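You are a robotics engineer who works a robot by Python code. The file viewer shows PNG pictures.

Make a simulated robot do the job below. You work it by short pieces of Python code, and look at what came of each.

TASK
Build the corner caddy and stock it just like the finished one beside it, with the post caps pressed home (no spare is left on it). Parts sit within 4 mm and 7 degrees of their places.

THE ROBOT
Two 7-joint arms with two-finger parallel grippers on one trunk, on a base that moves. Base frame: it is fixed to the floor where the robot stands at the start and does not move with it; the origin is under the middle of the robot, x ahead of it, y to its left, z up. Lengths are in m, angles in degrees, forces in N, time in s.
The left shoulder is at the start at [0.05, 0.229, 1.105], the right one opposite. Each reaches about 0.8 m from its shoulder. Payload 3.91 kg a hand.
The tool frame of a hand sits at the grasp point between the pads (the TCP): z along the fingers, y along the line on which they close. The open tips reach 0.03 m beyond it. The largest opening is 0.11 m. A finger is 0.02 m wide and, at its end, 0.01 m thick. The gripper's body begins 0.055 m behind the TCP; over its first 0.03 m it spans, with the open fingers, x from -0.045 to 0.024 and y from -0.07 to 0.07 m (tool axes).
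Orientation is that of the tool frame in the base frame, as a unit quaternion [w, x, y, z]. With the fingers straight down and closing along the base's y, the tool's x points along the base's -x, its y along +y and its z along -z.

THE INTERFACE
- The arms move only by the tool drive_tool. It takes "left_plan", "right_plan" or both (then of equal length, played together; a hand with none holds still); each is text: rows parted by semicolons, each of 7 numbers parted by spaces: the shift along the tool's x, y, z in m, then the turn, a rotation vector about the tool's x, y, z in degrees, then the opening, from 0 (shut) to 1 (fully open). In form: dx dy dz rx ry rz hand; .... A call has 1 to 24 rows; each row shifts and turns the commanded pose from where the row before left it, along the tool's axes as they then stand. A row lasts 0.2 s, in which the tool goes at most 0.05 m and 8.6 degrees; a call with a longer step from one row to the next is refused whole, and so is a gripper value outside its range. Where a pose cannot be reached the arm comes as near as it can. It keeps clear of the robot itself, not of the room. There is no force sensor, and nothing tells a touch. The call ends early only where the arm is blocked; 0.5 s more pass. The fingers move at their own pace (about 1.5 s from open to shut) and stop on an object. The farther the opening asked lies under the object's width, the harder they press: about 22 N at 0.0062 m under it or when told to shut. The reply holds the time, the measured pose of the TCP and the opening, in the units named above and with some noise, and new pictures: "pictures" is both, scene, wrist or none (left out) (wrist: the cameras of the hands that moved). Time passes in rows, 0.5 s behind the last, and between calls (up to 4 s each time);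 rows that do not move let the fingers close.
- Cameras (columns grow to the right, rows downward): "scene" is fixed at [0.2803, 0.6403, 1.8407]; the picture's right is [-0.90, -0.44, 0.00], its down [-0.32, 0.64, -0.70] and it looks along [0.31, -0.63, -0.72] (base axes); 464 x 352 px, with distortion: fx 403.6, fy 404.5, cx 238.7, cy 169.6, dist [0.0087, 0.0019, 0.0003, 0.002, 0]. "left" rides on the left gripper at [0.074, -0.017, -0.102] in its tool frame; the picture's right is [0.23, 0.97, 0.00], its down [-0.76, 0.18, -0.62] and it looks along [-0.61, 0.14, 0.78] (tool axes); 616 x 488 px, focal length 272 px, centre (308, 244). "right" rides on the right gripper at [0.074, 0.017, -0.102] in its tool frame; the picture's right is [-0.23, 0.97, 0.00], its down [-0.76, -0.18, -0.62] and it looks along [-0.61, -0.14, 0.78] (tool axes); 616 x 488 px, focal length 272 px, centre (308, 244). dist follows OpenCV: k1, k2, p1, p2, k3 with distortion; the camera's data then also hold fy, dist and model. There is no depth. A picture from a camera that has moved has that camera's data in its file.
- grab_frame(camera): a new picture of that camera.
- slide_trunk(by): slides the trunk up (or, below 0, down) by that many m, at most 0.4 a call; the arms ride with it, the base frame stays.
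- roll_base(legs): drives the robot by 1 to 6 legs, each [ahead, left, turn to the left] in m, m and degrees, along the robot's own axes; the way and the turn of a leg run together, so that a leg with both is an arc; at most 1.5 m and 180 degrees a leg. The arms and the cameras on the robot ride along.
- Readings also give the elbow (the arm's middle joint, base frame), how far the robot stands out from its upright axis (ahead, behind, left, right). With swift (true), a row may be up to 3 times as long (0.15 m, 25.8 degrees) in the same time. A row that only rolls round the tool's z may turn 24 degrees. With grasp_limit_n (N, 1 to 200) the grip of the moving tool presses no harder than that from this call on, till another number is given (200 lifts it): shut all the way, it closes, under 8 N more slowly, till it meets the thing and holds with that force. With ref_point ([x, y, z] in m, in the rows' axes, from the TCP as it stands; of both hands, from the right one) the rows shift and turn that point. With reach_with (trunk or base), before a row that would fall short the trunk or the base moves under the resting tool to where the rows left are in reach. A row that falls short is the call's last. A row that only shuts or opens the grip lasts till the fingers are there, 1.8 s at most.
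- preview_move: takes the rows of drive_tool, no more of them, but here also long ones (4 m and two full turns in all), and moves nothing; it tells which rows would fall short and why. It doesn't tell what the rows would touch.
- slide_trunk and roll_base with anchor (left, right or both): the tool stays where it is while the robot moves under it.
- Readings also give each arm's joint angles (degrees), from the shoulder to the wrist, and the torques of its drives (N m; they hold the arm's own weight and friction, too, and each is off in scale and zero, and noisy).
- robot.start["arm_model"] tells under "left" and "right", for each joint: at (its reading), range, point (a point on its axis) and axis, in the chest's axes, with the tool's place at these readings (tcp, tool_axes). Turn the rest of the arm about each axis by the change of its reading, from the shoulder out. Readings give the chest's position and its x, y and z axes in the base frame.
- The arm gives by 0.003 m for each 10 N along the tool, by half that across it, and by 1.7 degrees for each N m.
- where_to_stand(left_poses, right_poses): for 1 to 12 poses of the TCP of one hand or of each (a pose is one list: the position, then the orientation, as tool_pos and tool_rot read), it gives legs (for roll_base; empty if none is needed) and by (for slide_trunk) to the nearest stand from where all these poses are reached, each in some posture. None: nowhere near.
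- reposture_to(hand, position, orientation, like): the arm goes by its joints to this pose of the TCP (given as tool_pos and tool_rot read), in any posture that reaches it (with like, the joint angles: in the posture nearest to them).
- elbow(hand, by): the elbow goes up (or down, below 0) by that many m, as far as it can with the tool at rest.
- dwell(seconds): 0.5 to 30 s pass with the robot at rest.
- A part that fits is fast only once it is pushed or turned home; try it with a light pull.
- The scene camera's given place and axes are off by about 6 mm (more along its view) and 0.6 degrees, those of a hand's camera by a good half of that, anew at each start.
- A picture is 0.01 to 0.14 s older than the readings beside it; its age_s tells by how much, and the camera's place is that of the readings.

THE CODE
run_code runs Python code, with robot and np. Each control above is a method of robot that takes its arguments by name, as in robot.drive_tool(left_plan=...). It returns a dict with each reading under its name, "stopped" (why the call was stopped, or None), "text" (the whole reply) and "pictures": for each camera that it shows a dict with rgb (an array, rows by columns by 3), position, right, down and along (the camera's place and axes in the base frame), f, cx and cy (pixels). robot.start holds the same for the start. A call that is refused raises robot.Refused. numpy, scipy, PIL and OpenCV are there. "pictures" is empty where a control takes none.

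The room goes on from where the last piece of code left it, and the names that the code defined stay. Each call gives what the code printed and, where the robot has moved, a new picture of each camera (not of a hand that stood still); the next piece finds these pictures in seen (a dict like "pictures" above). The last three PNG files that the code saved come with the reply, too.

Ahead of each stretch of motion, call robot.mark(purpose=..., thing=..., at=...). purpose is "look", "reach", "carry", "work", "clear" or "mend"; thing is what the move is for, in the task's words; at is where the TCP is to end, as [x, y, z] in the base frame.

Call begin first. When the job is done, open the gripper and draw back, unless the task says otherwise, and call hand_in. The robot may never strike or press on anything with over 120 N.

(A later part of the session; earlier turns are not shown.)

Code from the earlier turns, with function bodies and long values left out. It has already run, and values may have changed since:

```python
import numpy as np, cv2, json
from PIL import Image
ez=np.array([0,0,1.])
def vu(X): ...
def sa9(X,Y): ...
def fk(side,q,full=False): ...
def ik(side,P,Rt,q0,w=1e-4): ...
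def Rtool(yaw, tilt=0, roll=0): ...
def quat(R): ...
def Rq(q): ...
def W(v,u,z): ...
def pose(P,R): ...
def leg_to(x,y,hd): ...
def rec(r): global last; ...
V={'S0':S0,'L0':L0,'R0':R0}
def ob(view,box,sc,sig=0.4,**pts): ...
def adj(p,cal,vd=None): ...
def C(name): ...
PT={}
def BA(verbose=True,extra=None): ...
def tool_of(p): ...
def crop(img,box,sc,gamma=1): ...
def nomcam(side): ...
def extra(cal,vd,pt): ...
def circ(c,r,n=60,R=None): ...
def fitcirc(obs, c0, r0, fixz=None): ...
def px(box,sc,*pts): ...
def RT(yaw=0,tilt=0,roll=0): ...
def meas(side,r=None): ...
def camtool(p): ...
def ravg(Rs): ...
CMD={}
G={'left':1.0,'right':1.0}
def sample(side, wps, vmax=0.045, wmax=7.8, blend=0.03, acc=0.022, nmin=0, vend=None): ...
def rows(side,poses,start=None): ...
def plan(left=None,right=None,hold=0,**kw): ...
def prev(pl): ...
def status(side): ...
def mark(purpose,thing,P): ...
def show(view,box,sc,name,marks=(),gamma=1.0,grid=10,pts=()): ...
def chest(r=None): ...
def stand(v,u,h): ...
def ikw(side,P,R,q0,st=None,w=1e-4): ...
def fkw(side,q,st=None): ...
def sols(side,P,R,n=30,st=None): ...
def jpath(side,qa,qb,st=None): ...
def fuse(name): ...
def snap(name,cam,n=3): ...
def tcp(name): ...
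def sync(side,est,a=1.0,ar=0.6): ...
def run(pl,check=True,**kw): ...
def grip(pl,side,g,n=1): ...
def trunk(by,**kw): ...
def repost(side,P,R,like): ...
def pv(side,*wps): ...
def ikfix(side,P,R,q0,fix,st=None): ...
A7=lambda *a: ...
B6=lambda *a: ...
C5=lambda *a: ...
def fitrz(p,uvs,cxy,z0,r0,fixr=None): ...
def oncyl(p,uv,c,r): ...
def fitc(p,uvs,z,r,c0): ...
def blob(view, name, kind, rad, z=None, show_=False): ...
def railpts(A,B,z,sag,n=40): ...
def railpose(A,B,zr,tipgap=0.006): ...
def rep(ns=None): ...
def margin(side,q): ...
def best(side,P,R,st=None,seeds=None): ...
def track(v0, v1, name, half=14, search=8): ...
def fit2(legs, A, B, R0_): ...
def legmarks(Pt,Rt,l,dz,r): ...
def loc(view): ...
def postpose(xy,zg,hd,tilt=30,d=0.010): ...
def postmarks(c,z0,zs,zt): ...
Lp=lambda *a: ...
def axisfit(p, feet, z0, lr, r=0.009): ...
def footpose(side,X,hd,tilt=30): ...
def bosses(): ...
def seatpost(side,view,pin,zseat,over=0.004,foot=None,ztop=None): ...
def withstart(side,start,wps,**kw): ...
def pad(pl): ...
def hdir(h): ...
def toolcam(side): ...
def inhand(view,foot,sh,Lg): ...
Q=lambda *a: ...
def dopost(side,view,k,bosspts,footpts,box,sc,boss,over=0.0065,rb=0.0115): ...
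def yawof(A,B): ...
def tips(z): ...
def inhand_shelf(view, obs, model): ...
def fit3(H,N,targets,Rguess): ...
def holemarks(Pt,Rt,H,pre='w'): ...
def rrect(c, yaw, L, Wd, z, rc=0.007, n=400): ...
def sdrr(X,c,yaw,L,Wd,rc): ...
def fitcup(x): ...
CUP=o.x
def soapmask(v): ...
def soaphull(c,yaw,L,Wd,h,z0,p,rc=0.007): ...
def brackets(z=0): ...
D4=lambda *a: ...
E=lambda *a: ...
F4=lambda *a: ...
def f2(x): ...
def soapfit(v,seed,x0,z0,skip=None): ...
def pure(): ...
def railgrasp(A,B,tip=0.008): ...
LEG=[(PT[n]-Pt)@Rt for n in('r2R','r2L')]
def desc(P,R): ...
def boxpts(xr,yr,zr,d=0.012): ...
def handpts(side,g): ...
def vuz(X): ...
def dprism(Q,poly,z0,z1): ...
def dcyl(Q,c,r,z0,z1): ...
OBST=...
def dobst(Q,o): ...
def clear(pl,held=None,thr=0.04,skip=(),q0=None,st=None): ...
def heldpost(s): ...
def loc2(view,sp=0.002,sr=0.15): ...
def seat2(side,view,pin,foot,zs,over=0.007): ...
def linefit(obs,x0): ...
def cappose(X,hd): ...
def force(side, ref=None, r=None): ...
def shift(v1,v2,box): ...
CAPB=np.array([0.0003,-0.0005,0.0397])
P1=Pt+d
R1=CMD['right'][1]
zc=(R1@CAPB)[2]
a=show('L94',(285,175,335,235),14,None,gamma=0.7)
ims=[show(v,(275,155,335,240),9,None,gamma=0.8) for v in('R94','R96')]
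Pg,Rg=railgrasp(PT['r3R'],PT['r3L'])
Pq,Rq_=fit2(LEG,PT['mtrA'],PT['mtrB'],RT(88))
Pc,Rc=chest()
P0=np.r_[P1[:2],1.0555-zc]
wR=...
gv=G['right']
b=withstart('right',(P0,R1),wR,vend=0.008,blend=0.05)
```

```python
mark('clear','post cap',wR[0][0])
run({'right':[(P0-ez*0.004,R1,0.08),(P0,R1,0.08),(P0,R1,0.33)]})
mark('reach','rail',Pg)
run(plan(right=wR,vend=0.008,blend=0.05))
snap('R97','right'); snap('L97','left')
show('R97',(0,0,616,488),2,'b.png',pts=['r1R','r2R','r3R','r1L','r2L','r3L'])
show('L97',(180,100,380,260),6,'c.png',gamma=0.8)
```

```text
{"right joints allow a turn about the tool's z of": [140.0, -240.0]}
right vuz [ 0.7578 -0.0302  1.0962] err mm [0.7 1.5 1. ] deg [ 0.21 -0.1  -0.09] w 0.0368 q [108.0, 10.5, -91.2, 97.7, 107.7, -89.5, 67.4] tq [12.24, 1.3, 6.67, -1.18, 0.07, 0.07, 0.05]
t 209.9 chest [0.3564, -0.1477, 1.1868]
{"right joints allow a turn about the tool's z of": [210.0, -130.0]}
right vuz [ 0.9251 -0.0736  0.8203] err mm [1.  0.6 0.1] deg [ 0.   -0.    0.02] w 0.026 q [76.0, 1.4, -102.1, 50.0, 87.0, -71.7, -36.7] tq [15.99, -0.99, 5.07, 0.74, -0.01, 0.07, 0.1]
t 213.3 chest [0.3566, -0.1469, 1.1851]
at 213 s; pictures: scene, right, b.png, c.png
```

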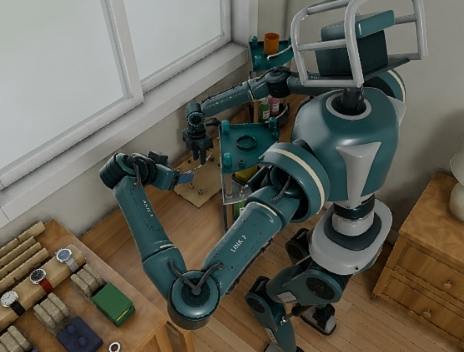

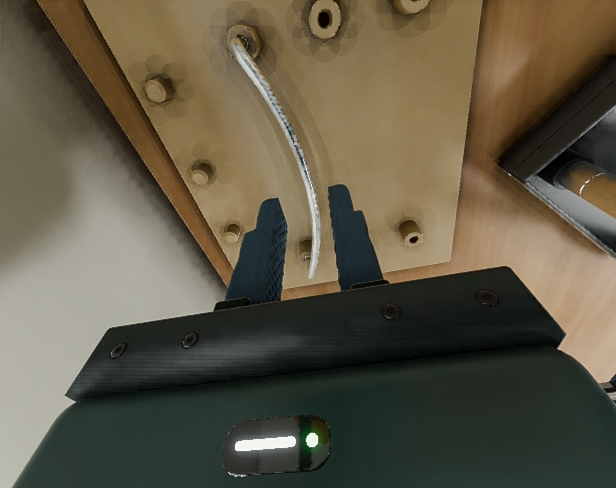

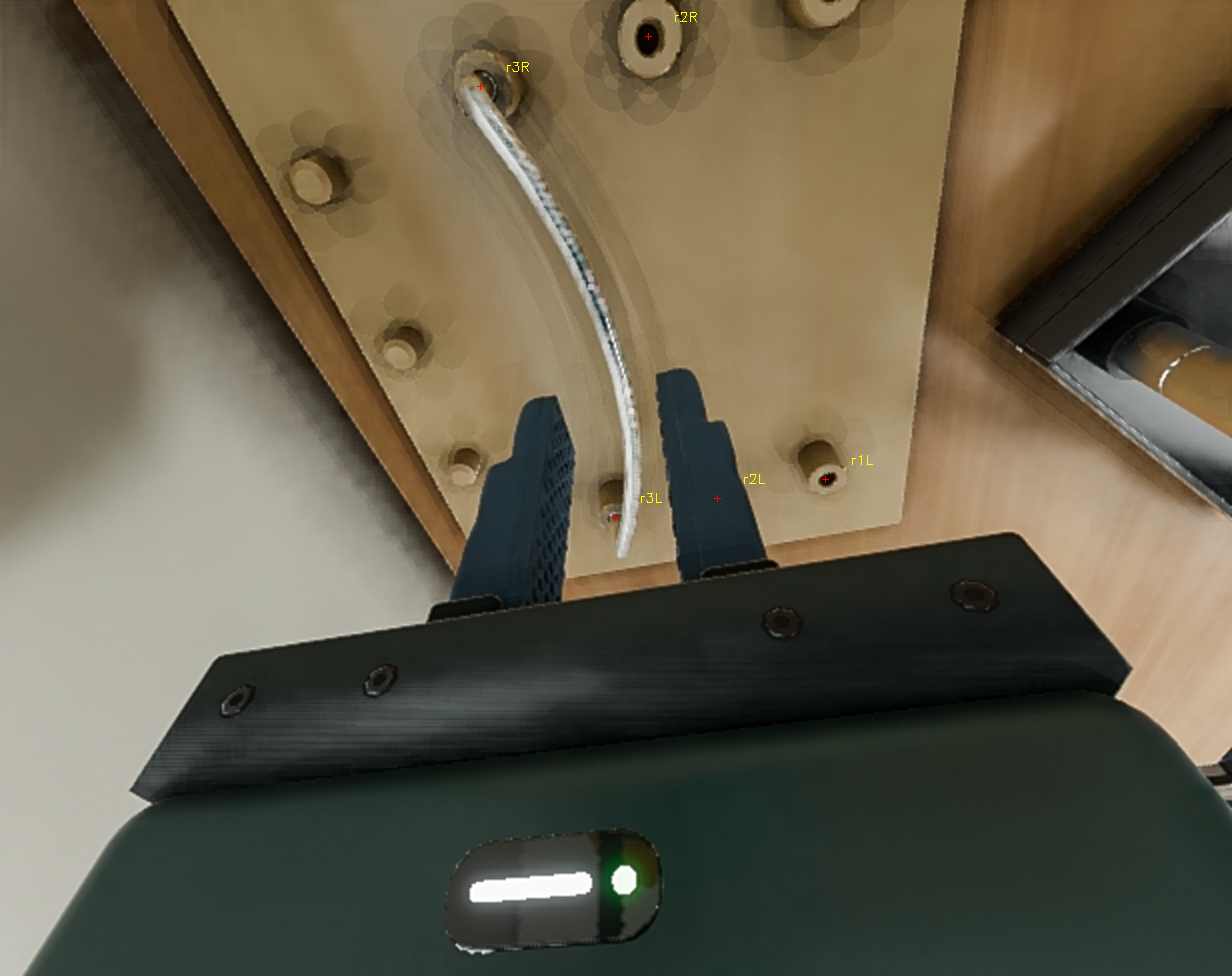

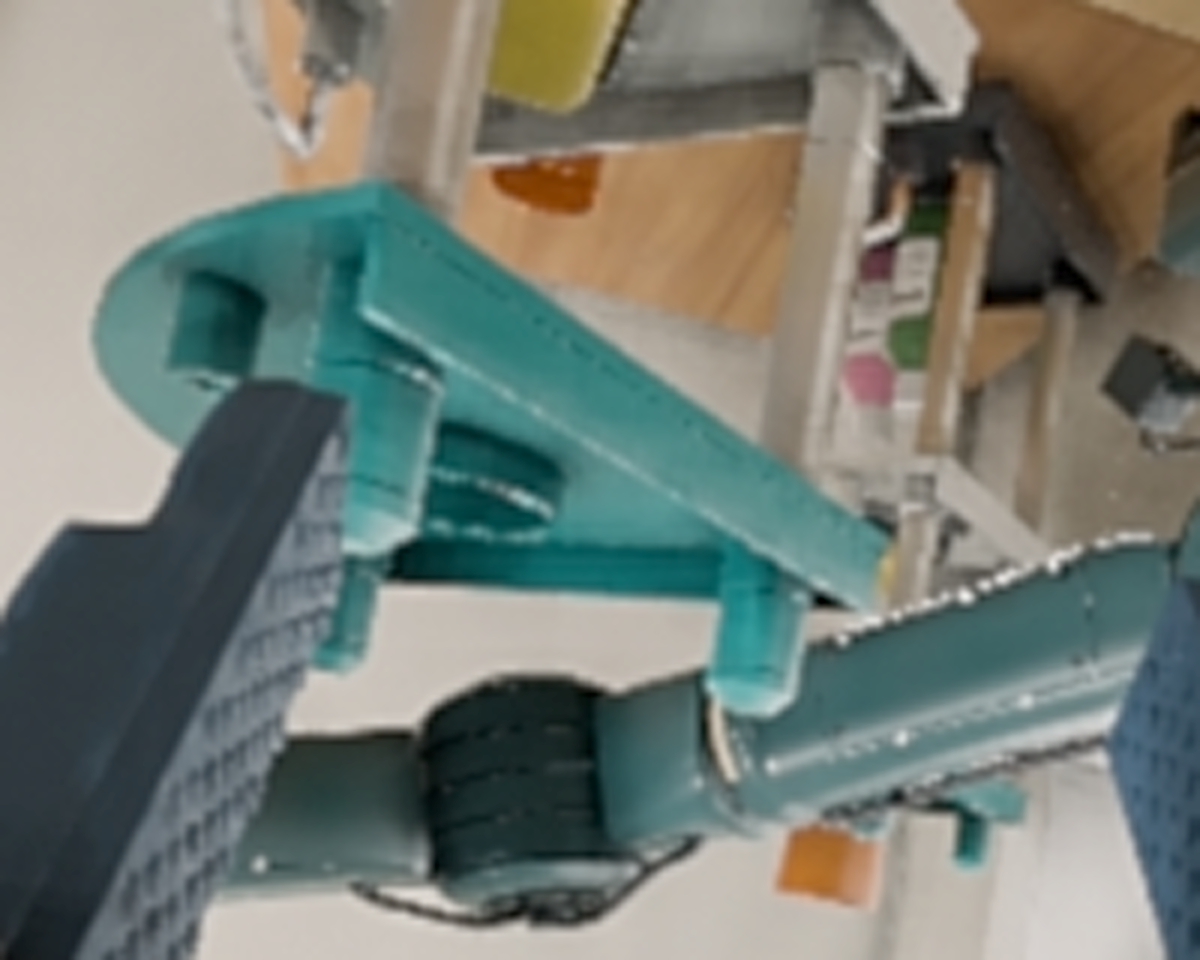

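```python
ob('R97',(0,0),2,0.4,r2R=(649,37),r1L=(827,479),r3R=(483,88))
er=loc('R97'); sync('right',er,1,0.6); print(vu(er[0]),vu(Pg))
pl=plan(right=[(Pg,Rg,0.14)],vmax=0.012,acc=0.008,vend=0.003); grip(pl,'right',0.08); grip(pl,'right',0.0)
run(pl)
snap('R98','right')
show('R98',(0,0,616,488),2,'b.png',pts=['r1R','r2R','r3R','r1L','r2L','r3L'])
show('R98',(190,0,360,80),7,'a.png',pts=['r2R','r3R'],gamma=0.8)
```

```text
R97 shift [ 0.2 -0.3  0.2] res {'r2R': 0.6, 'r1L': 0.6, 'r3R': 0.4}
[ 0.9257 -0.0741  0.8204] [ 0.924  -0.0742  0.7922]
{"right joints allow a turn about the tool's z of": [210.0, -130.0]}
right vuz [ 0.9232 -0.073   0.7922] err mm [-0.8  1.2  0. ] deg [0.07 0.09 0.11] w 0.0048 q [72.8, -0.3, -102.3, 46.0, 85.7, -69.5, -38.4] tq [15.82, -0.94, 4.8, 0.8, 0.15, 0.0, 0.08]
t 215.4 chest [0.3566, -0.147, 1.1851]
at 215 s; pictures: scene, right, b.png, a.png
```

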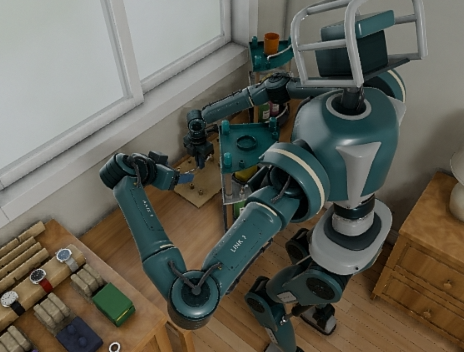

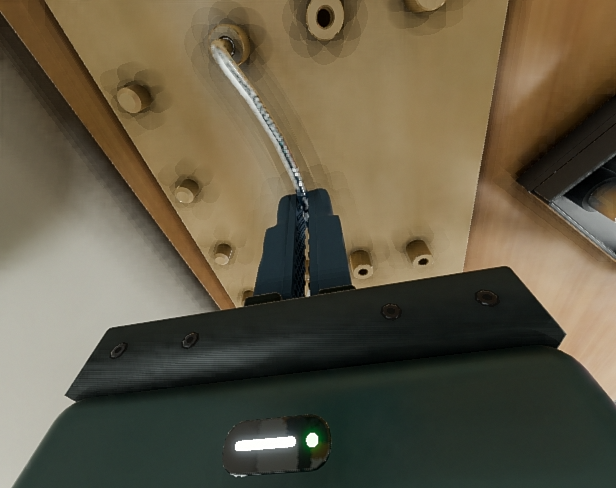

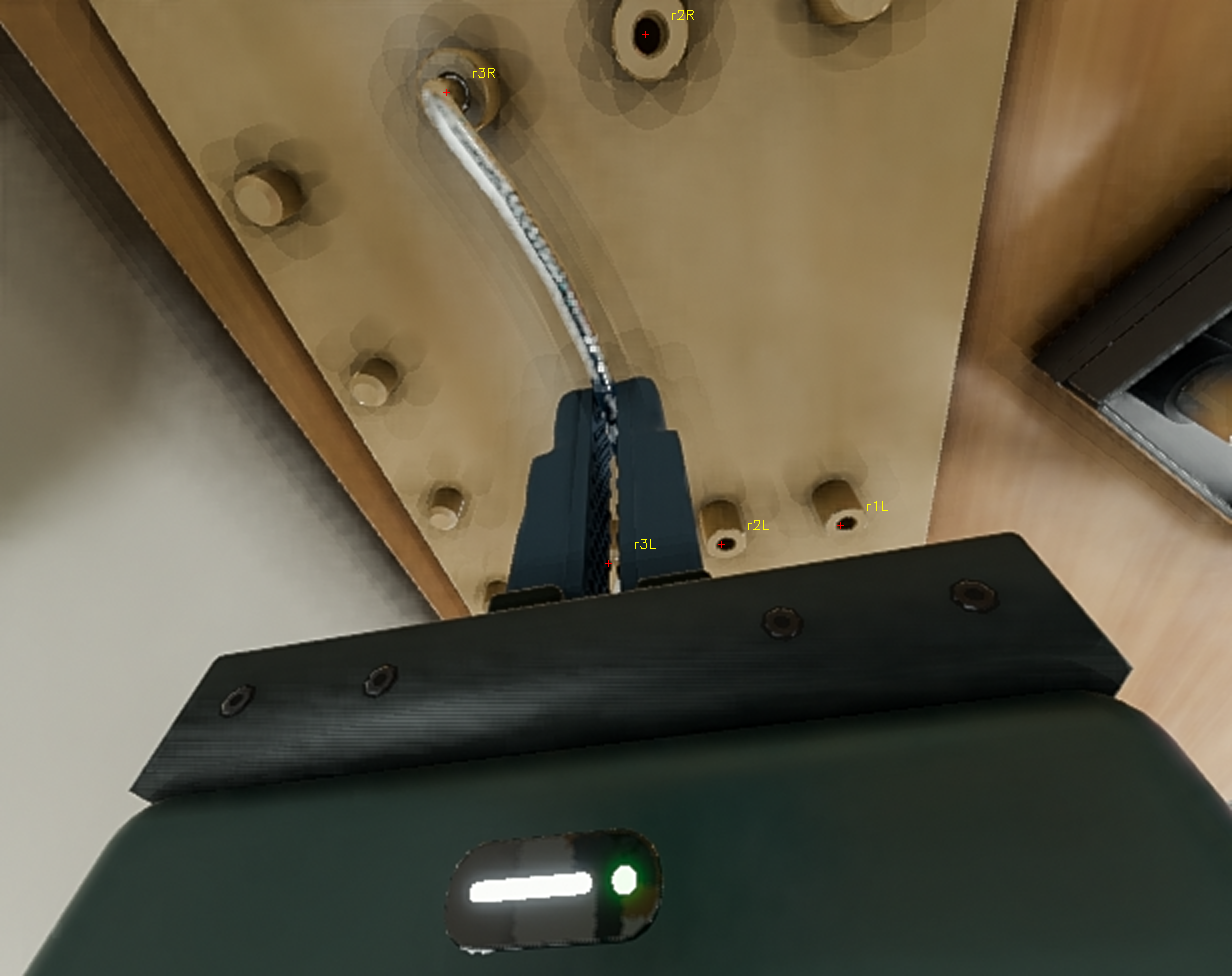

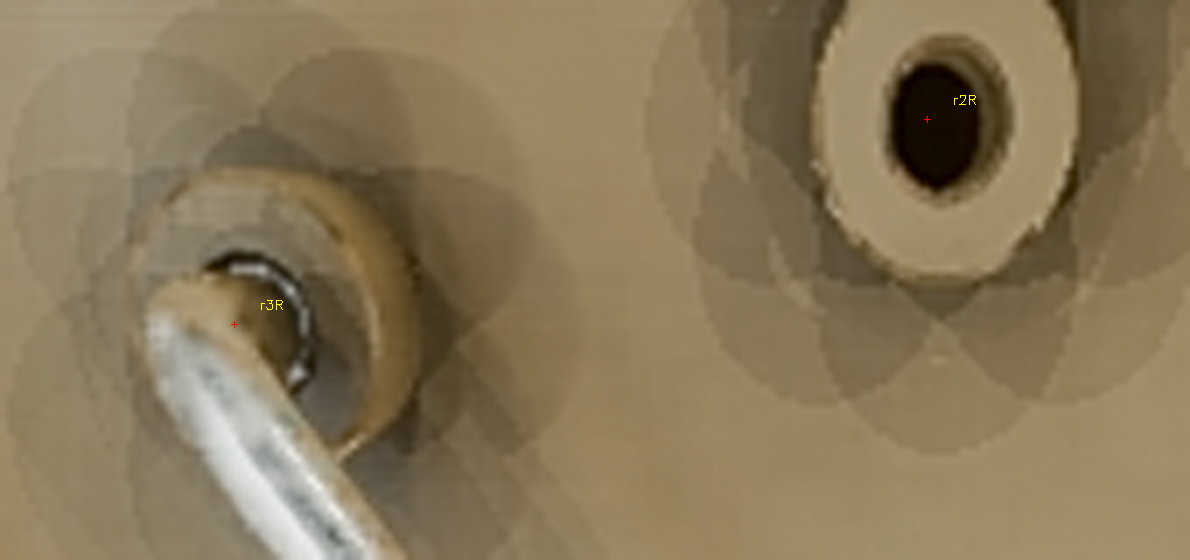

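```python
ob('R98',(190,0),7,0.3,r2R=(947,119),r3R=(252,323)); ob('R98',(0,0),2,0.4,r2L=(726,544),r1L=(847,523))
Pt,Rt=loc('R98'); print(LEG)
LEG=[(PT[k]-Pt)@Rt for k in('r3R','r3L')]; print(LEG)
# the teal shelf as the right camera has seen it
dd=W(0.0011,0.0008,-0.0008)
for k in ['mtA','mtB','mtC','mtrA','mtrB','mring']: PT[k]=PT[k]+dd; print(k,vu(PT[k]))
Pp,Rp=fit2(LEG,PT['mtrA'],PT['mtrB'],Rt); print(desc(Pp,Rp))
RAIL=np.vstack([np.linspace(l+[0,0,0.015],l-[0,0,0.025],5) for l in LEG]+[np.linspace(l-[0,0,0.025],[0,0,0.022],6) for l in LEG])
P0=CMD['right'][0]
wR=[(P0+ez*0.05,Rg,0),(W(0.89,-0.06,1.13),Rg,0),(W(0.76,-0.04,1.185),Rp,0),(Pp+W(0.01,0,0.065),Rp,0),(Pp+ez*0.04,Rp,0),(Pp+ez*0.021,Rp,0)]
pl=plan(right=wR,vend=0.006,blend=0.05)
clear({'right':pl['right'],'left':[(*CMD['left'],0.66)]*len(pl['right'])},held={'right':RAIL},thr=0.06); prev(pl);
```

```text
R98 shift [ 1.2 -0.2  0.1] res {'r2R': 0.4, 'r3R': 0.3, 'r2L': 0.4, 'r1L': 1.3}
[array([ 0.0786, -0.0189,  0.0469]), array([-0.0764, -0.0188,  0.0474])]
[array([ 0.0785, -0.0187,  0.0481]), array([-0.0766, -0.0186,  0.0483])]
mtA [ 0.6532 -0.1311  1.0577]
mtB [0.6606 0.0747 1.0575]
mtC [ 0.7569 -0.0319  1.058 ]
mtrA [ 0.6252 -0.1048  1.0589]
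mtrB [0.6306 0.0502 1.0588]
mring [ 0.6744 -0.0291  1.0529]
[ 0.609 -0.026  1.107] hd 88 tilt 0
right n 18 end q [114.   6. -80. 118. 116. -89.  26.] min margin 14 elbow [ 0.714 -0.308  1.312]
left n 18 end q [107.  97. -92. 118. -41.  80. 118.] min margin 26 elbow [0.409 0.473 1.179]
arms (0.131, 16, 'upper', 'body')
   ('right', 'held', 'caddy') (0.005, 17)
   ('right', 'held', 'postB') (0.024, 15)
   ('right', 'held', 'postA') (0.025, 15)
   ('right', 'held', 'r2R') (0.038, 0)
   ('right', 'fing', 'caddy') (0.038, 17)
   ('right', 'fing', 'postC') (0.054, 10)
18 rows: every row is in reach
at 215 s; pictures: scene
```

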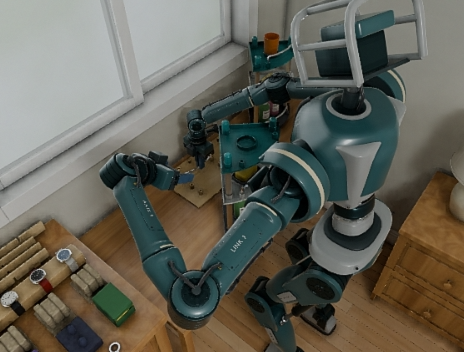

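```python
mark('carry','rail',Pp+ez*0.021)
run(pl)
snap('R99','right'); snap('L99','left')
Pt,Rt=tcp('R99')
mk=[circ(PT['mtrA'],0.0035,20),circ(PT['mtrA'],0.0075,30),circ(PT['mtrB'],0.0075,30),circ(PT['mring'],0.0278,50),circ(PT['mtC']+ez*0.03,0.0058,20),circ(PT['mtA']+ez*0.03,0.0058,20)]+[(circ(Pt+Rt@l+ez*-0.015,0.0025,12),(0,255,0)) for l in LEG]
show('R99',(0,0,616,488),2,'a.png',marks=mk)
show('R99',(190,10,270,80),12,'b.png',marks=mk,gamma=0.8)
show('L99',(180,120,270,220),10,'c.png',marks=mk,gamma=0.8)
```

```text
{"right joints allow a turn about the tool's z of": [60.0, -200.0]}
right vuz [ 0.6074 -0.0267  1.1289] err mm [-2.1 -0.9  0.8] deg [ 0.03  0.18 -0.02] w 0.0048 q [113.9, 6.5, -80.3, 118.1, 116.8, -88.9, 25.8] tq [9.48, 2.6, 6.2, -2.2, 0.09, 0.0, 0.0]
t 219.5 chest [0.3568, -0.1472, 1.1866]
at 219 s; pictures: scene, right, a.png, b.png, c.png
```

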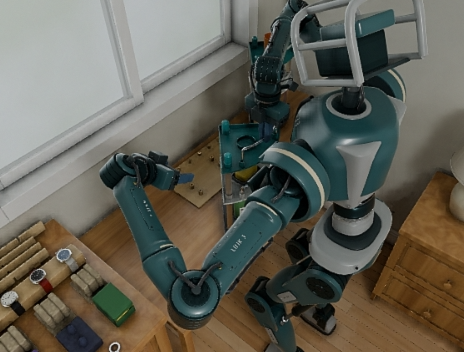

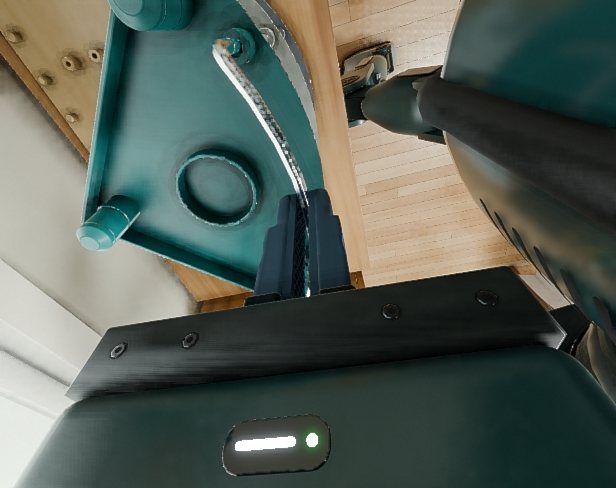

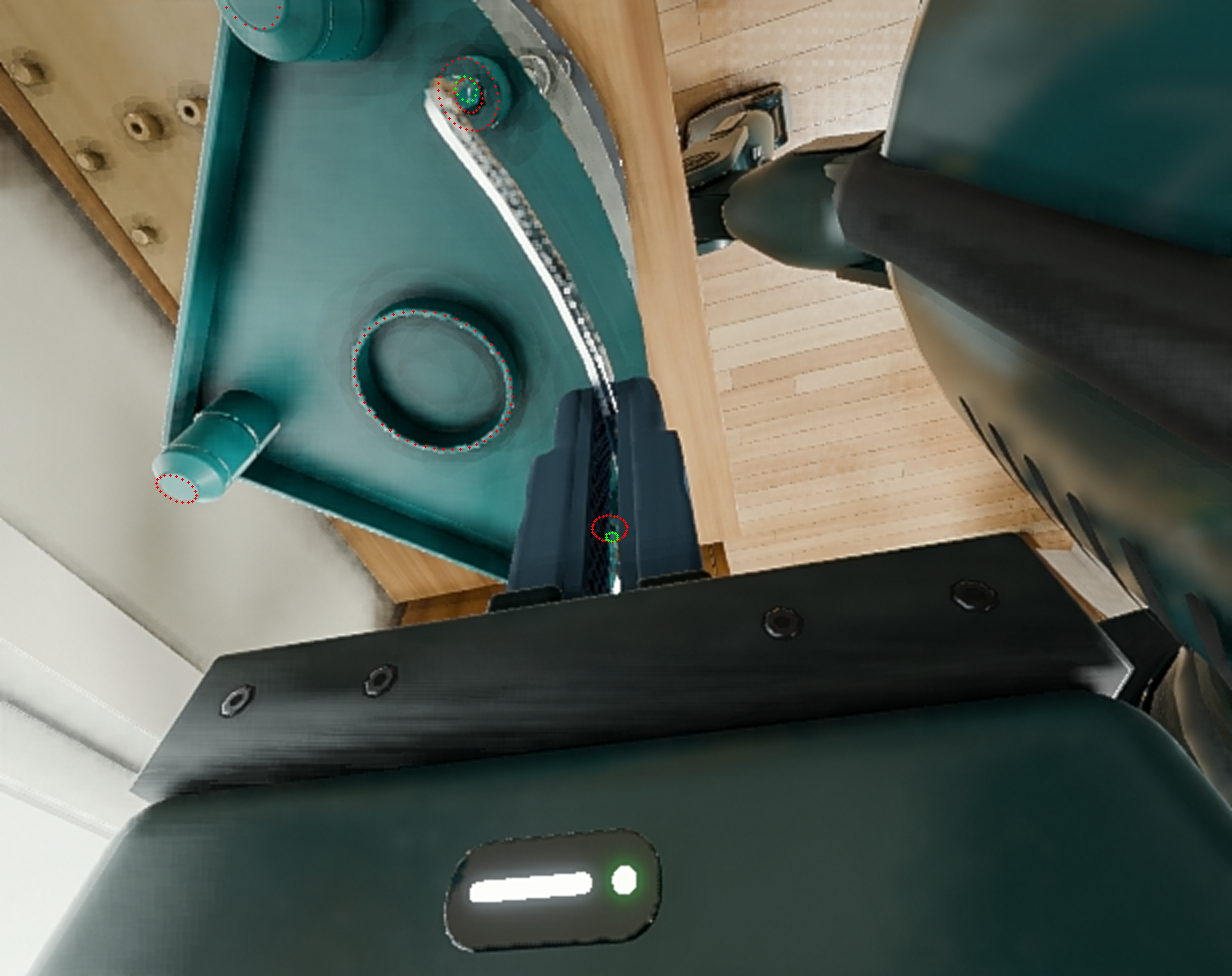

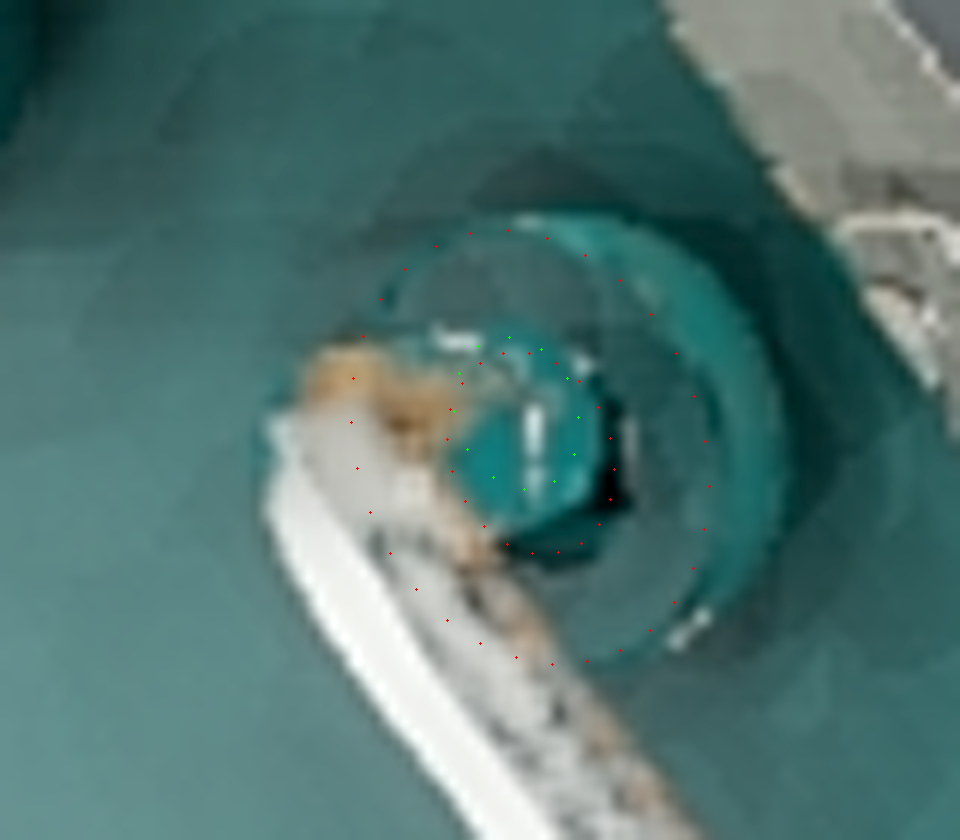

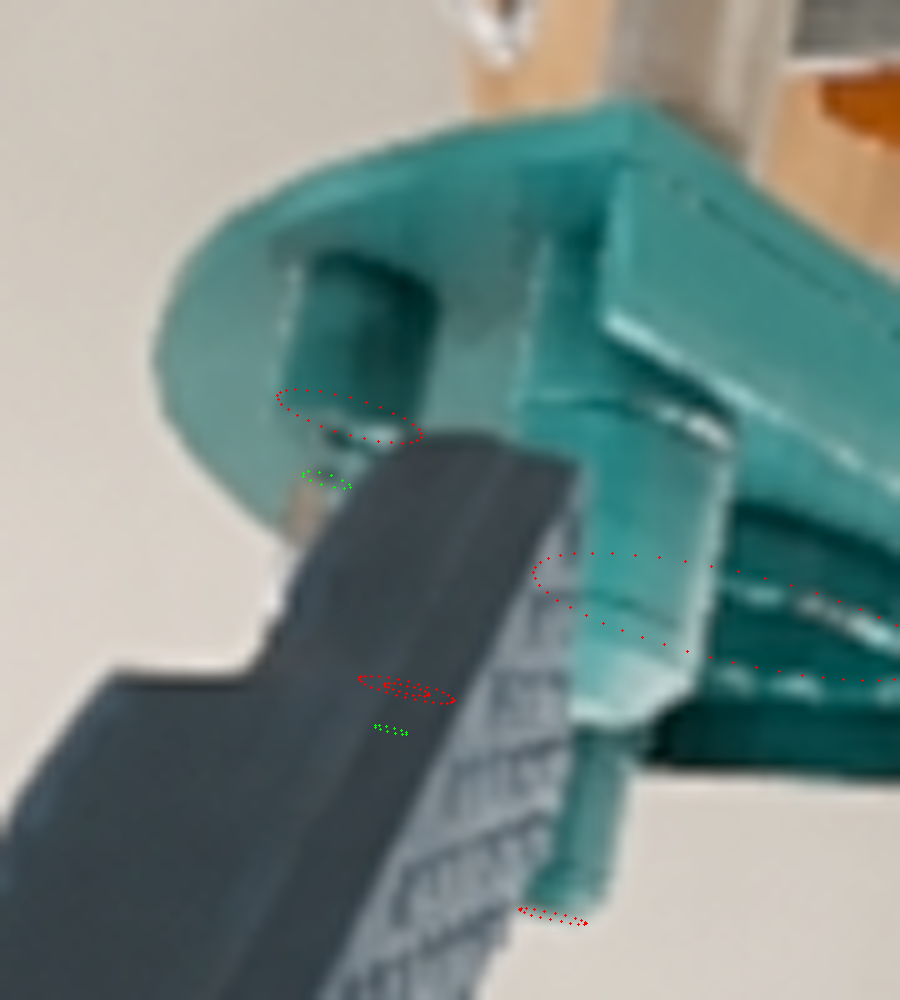

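```python
ob('R99',(190,10),12,0.25,mtrA=(543,447)); PT['mcapC']=PT['mtC']+ez*0.0295; ob('R99',(0,0),2,0.5,mcapC=(178,487))
Pt,Rt=loc('R99')
for l,n in zip(LEG,['mtrA','mtrB']): print(n,(vu(Pt+Rt@l-PT[n])*1000).round(1))
sync('right',(Pt,Rt),1.0,0.6)
Pp,Rp=fit2(LEG,PT['mtrA'],PT['mtrB']+W(0.0004,0,0),Rp)
run(plan(right=[(Pp+ez*0.0165,Rp,0)],vmax=0.006,acc=0.005))
snap('R100','right'); snap('L100','left')
show('R100',(190,10,270,80),12,'b.png',gamma=0.8)
show('L100',(195,140,240,190),18,'c.png',gamma=0.8)
```

```text
R99 shift [0.5 0.1 0. ] res {'mtrA': 0.1, 'mcapC': 0.4}
mtrA [-0.9 -1.2 21.8]
mtrB [-0.9 -1.2 22. ]
{"right joints allow a turn about the tool's z of": [70.0, -200.0]}
right vuz [ 0.609  -0.0254  1.1233] err mm [-0.6  0.3 -0.3] deg [0.02 0.34 0.13] w 0.0048 q [113.3, 6.4, -81.0, 118.2, 116.0, -88.5, 25.7] tq [9.58, 1.69, 6.0, -2.37, 0.03, 0.06, 0.05]
t 220.2 chest [0.3568, -0.1472, 1.1866]
at 220 s; pictures: scene, right, b.png, c.png
```

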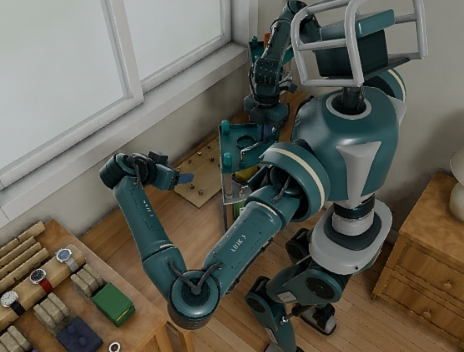

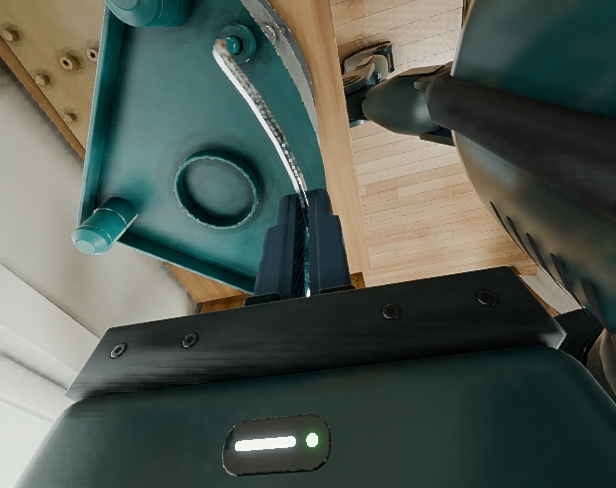

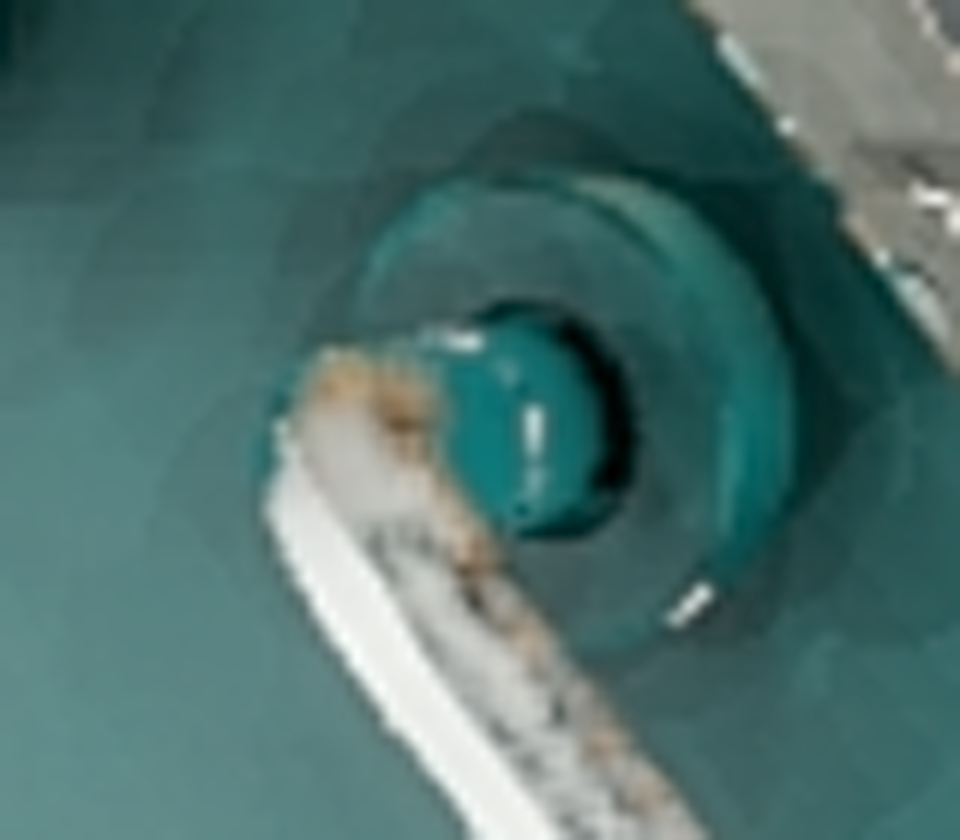

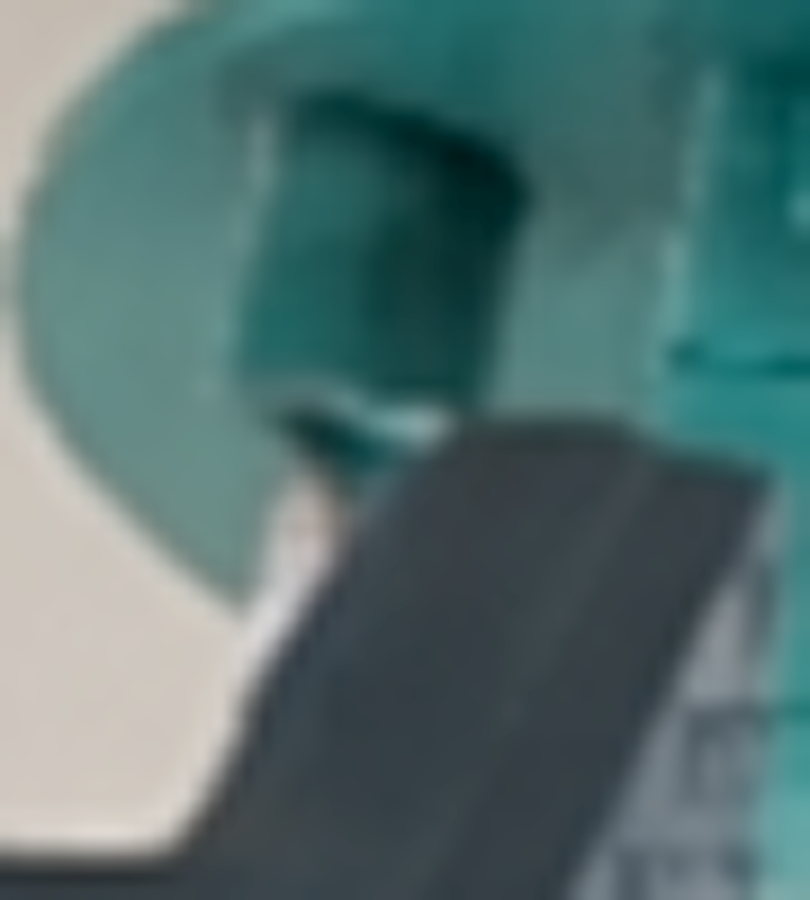

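```python
mark('work','rail',Pp)
run(plan(right=[(Pp+ez*0.008,Rp,0)],vmax=0.004,acc=0.004))
snap('R101','right'); snap('L101','left')
a=show('R100',(190,10,330,210),5,None,gamma=0.8); b=show('R101',(190,10,330,210),5,None,gamma=0.8)
Image.fromarray(np.hstack([a,b])).save('a.png'); print(force('right',V['R100']['read']))
```

```text
{"right joints allow a turn about the tool's z of": [60.0, -200.0]}
right vuz [ 0.6097 -0.0245  1.115 ] err mm [ 0.   1.2 -0.1] deg [-0.06  0.25  0.13] w 0.0048 q [112.5, 6.0, -82.2, 118.7, 114.7, -87.6, 26.1] tq [9.49, 2.1, 6.25, -1.66, 0.0, 0.08, 0.06]
t 221.3 chest [0.3568, -0.1472, 1.1866]
[ 0.8  1.8 -0.9]
at 221 s; pictures: scene, right, a.png
```

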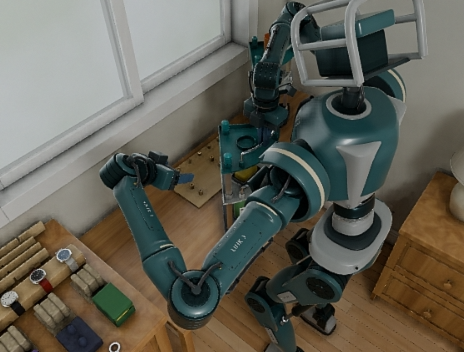

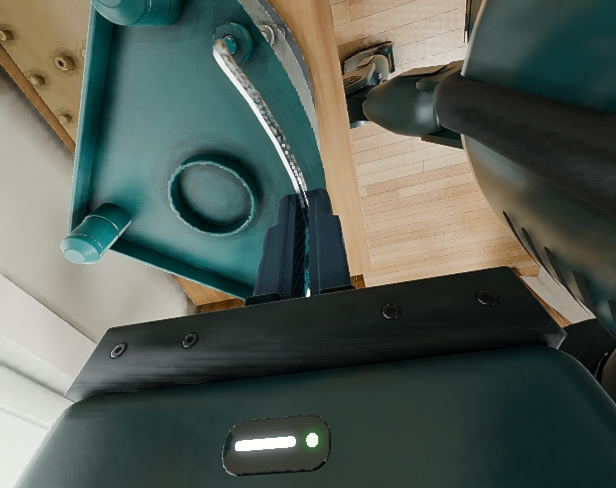

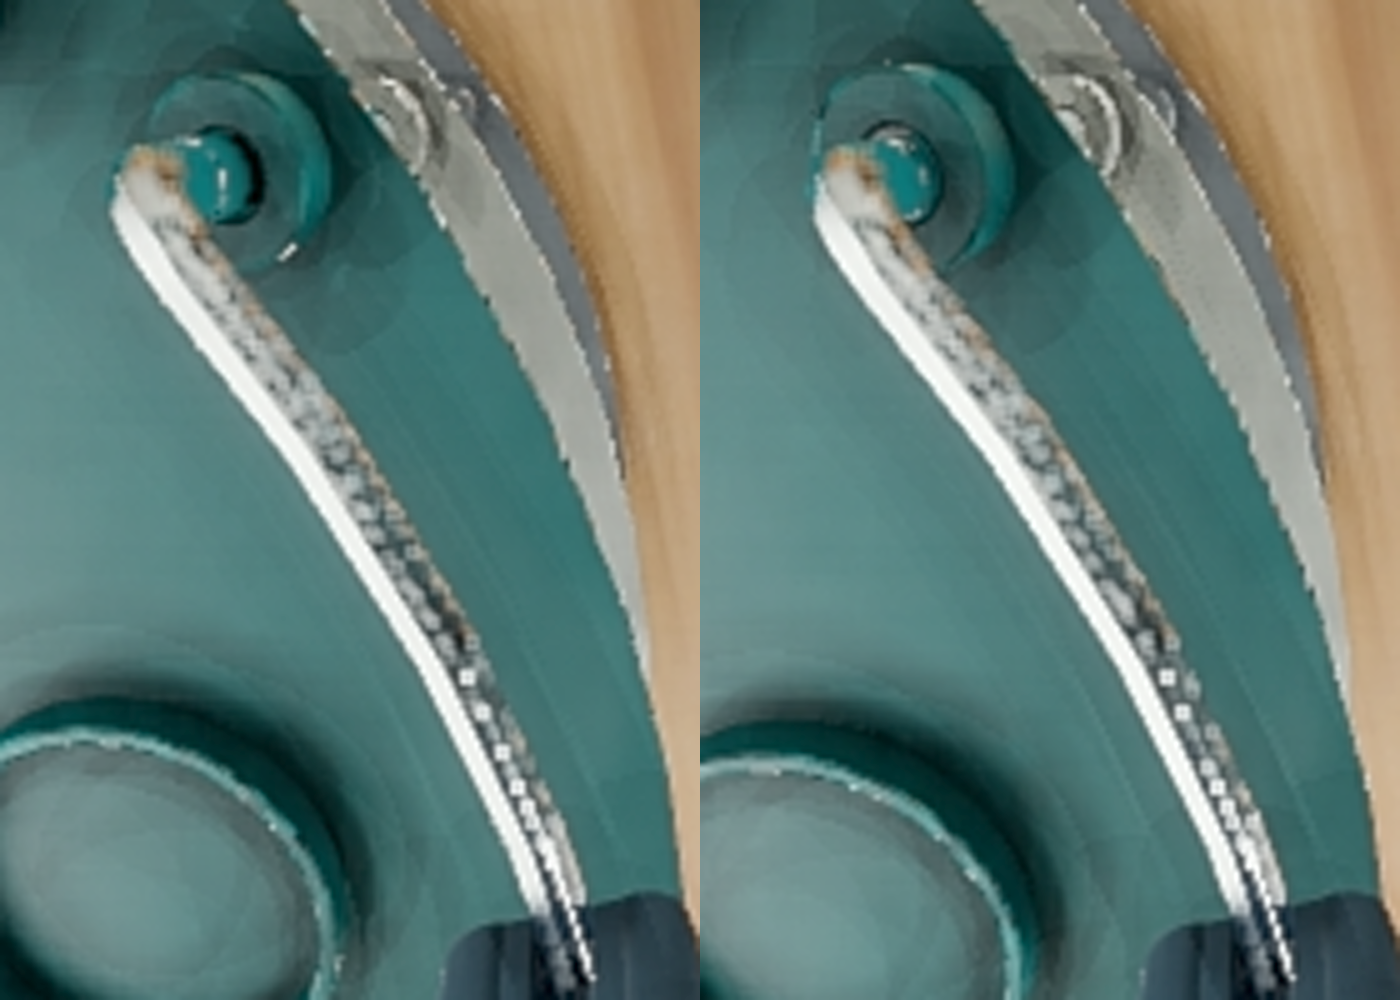

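```python
run(plan(right=[(Pp-ez*0.003,Rp,0)],vmax=0.004,acc=0.004))
snap('R102','right'); snap('L102','left')
a=show('R101',(190,10,280,90),8,None,gamma=0.8); b=show('R102',(190,10,280,90),8,None,gamma=0.8)
Image.fromarray(np.hstack([a,b])).save('a.png'); print(force('right',V['R100']['read']))
a=show('L101',(180,100,340,240),5,None,gamma=0.8); b=show('L102',(180,100,340,240),5,None,gamma=0.8)
Image.fromarray(np.hstack([a,b])).save('b.png')
for n,bx in {'board':(400,10,520,50),'white near':(245,5,285,45),'teal B':(222,128,262,156),'teal C':(285,170,325,192),'cap C':(295,195,320,222)}.items():
    print(n,shift('L99','L102',bx))
```

```text
{"right joints allow a turn about the tool's z of": [70.0, -200.0]}
right vuz [ 0.6078 -0.024   1.1078] err mm [-1.8  1.7  3.7] deg [0.05 0.02 0.13] w 0.0048 q [111.8, 5.7, -83.0, 119.2, 113.5, -86.9, 26.7] tq [7.87, 1.14, 3.66, -1.1, -0.36, 0.17, 0.05]
t 222.4 chest [0.3563, -0.1473, 1.1867]
[-0.5  0.2  9. ]
board [ 0.14 -0.2   0.99]
white near [ 1.36 -0.32  0.96]
teal B [ 0.86 -0.85  0.97]
teal C [-0.93  0.12  0.93]
cap C [-0.21  1.22  0.95]
at 222 s; pictures: scene, right, a.png, b.png
```

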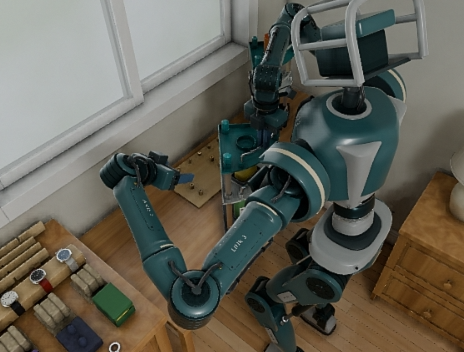

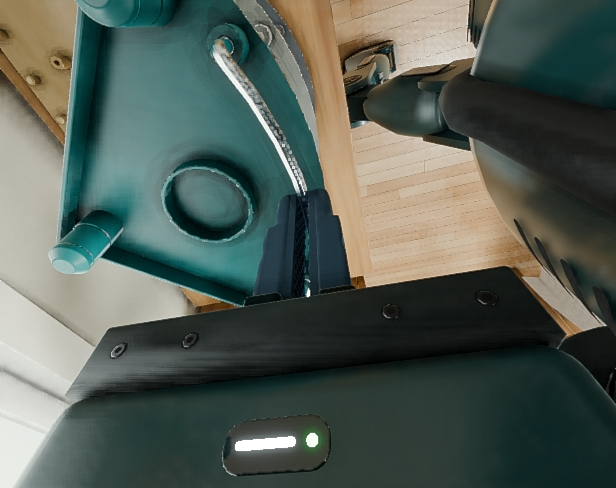

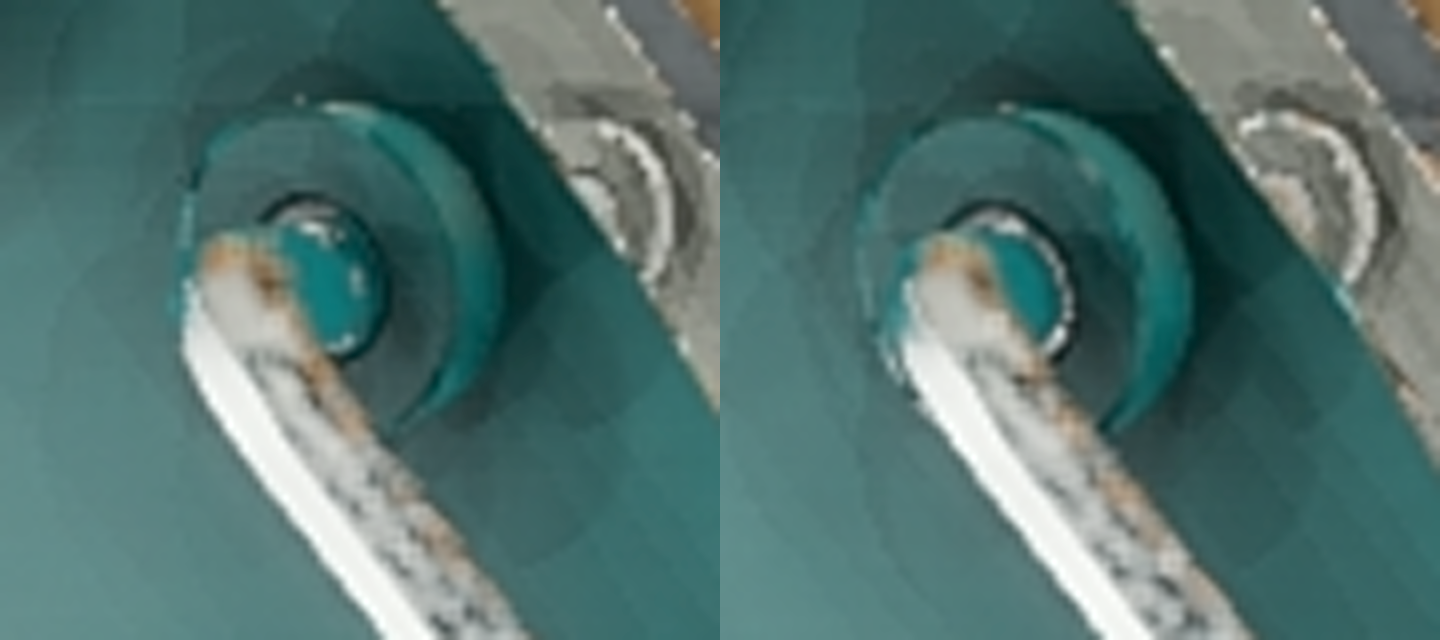

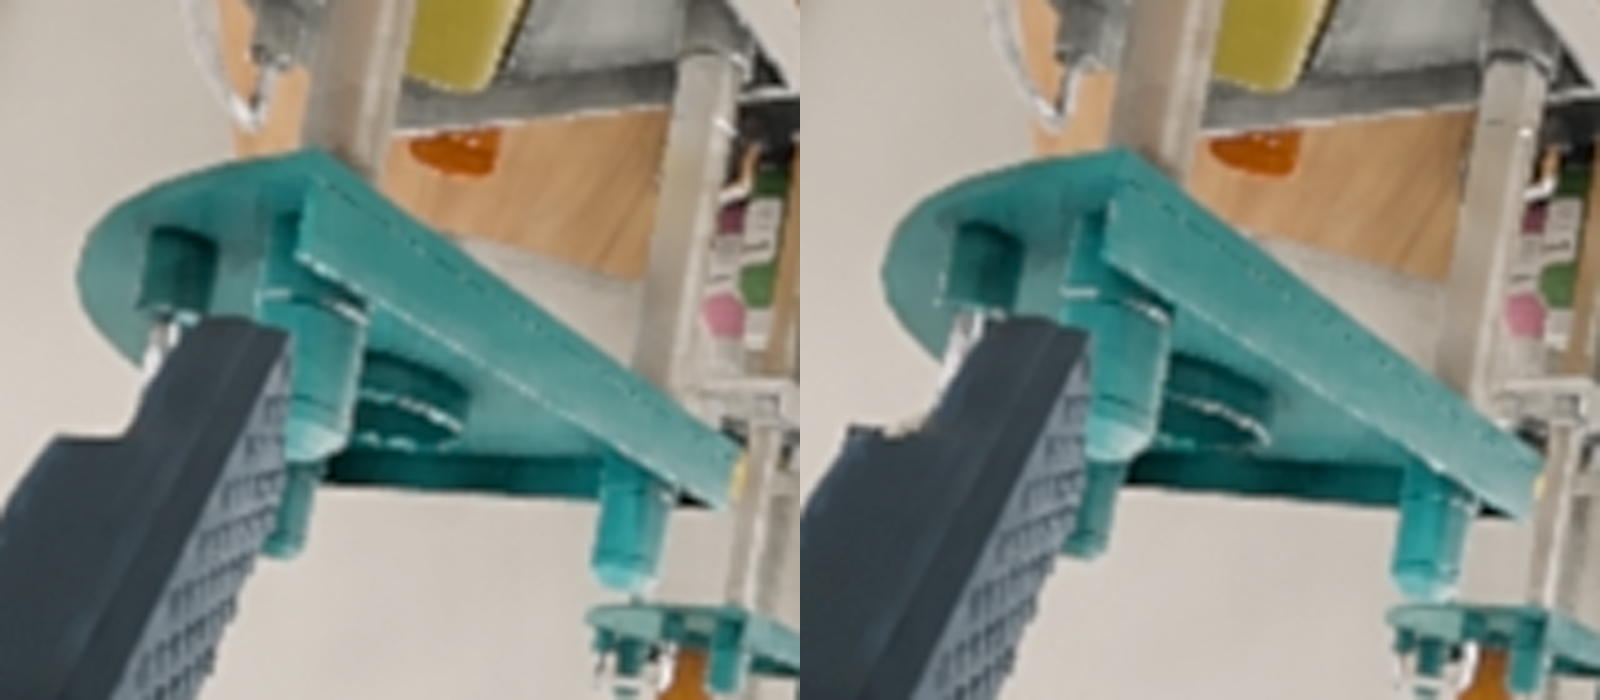

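```python
print(vu(np.r_[CUP[:2],0.793]))
Rcu=RT(70); Pcu=np.r_[CUP[:2],0.798]
Pc,Rc=chest()
for z in (1.121,1.145,1.185):
    print(z,best('right',np.r_[PT['mring'][:2],z],Rcu),best('right',W(0.69,-0.2,z),Rcu),best('right',W(0.71,-0.3,z),Rcu))
OBST['rail3']=('p',[(0.628,0.053),(0.606,0.0),(0.604,-0.05),(0.622,-0.108)],1.06,1.085)
P0=Pp+ez*0.0003
wR=[(P0+ez*0.05,Rp,0.16),(W(0.68,-0.24,1.15),RT(80),0.45),(W(0.70,-0.43,1.0),Rcu,0.7),(Pcu+ez*0.10,Rcu,0.75),(Pcu+ez*0.038,Rcu,0.75)]
gv=G['right']; G['right']=0.16; b=withstart('right',(P0,Rp),wR,vend=0.008,blend=0.05); G['right']=gv
clear({'right':b+[(Pcu,Rcu,0.75)]},thr=0.07); prev({'right':b});
```

```text
[ 0.6984 -0.4582  0.793 ]
1.121 (25, array([112.,  10., -86., 110., 113., -90.,  32.])) (16, array([116.,  44., -91., 128., 116., -92.,  14.])) (16, array([120.,  63., -97., 128., 113., -97.,  -5.]))
1.145 (23, array([114.,  10., -83., 108., 116., -92.,  31.])) (18, array([118.,  44., -88., 126., 119., -95.,  14.])) (14, array([ 122.,   62.,  -94.,  125.,  116., -101.,   -5.]))
1.185 (19, array([117.,   9., -80., 104., 120., -96.,  29.])) (15, array([ 121.,   43.,  -84.,  121.,  124., -100.,   13.])) (9, array([ 124.,   60.,  -90.,  121.,  120., -106.,   -5.]))
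right n 19 end q [  70.   81. -108.  113.   70.  -57.  -31.] min margin 10 elbow [ 0.493 -0.598  1.158]
   ('right', 'fing', 'rail3') (0.009, 0)
   ('right', 'fing', 'cup') (0.012, 18)
   ('right', 'fing', 'caddy') (0.034, 0)
   ('right', 'fing', 'postA') (0.036, 3)
   ('right', 'body', 'cup') (0.06, 18)
   ('right', 'body', 'model') (0.07, 18)
18 rows: every row is in reach
at 222 s; pictures: scene
```

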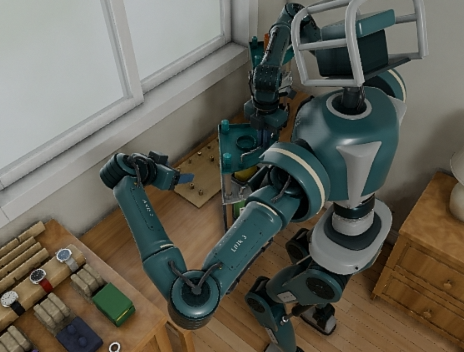

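```python
mark('clear','rail',wR[0][0])
run({'right':[(P0,Rp,0.0),(P0,Rp,0.16)]})
mark('reach','cup',Pcu)
run(plan(right=wR,vend=0.008,blend=0.05))
snap('R103','right'); snap('L103','left')
mk=[circ(np.r_[CUP[:2],0.793],0.0289,40),(circ(np.r_[CUP[:2],0.720],0.0259,40),(0,255,0))]
show('R103',(0,0,616,488),2,'a.png',marks=mk)
show('R103',(230,100,390,280),6,'b.png',marks=mk,gamma=0.8)
a=show('L97',(180,100,340,240),5,None,gamma=0.8); b=show('L103',(180,100,340,240),5,None,gamma=0.8)
Image.fromarray(np.hstack([a,b])).save('c.png')
for n,bx in {'board':(400,10,520,50),'white near':(245,5,285,45),'teal B':(222,128,262,156),'teal C':(285,170,325,192),'cap C':(295,195,320,222)}.items():
    print(n,shift('L99','L103',bx))
```

```text
{"right joints allow a turn about the tool's z of": [70.0, -200.0]}
right vuz [ 0.61   -0.024   1.1066] err mm [ 0.3  1.7 -0.8] deg [0.12 0.11 0.13] w 0.0178 q [112.7, 6.0, -83.7, 119.3, 114.0, -86.0, 26.2] tq [9.52, 1.68, 5.79, -1.62, 0.0, 0.14, 0.09]
t 223.1 chest [0.3568, -0.1472, 1.1869]
{"right joints allow a turn about the tool's z of": [200.0, -140.0]}
right vuz [ 0.6994 -0.4559  0.8352] err mm [ 0.9  2.3 -0.8] deg [ 0.3  -0.35  0.14] w 0.0825 q [72.3, 84.6, -104.3, 117.1, 72.5, -62.4, -32.9] tq [5.48, 3.72, 5.96, 1.86, 0.03, 0.07, 0.08]
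t 227.4 chest [0.3568, -0.1472, 1.187]
board [-0.01  0.26  0.98]
white near [-0.07  0.18  0.99]
teal B [-0.11 -0.02  0.97]
teal C [0.11 0.13 0.94]
cap C [-0.14 -0.16  0.99]
at 227 s; pictures: scene, right, a.png, b.png, c.png
```

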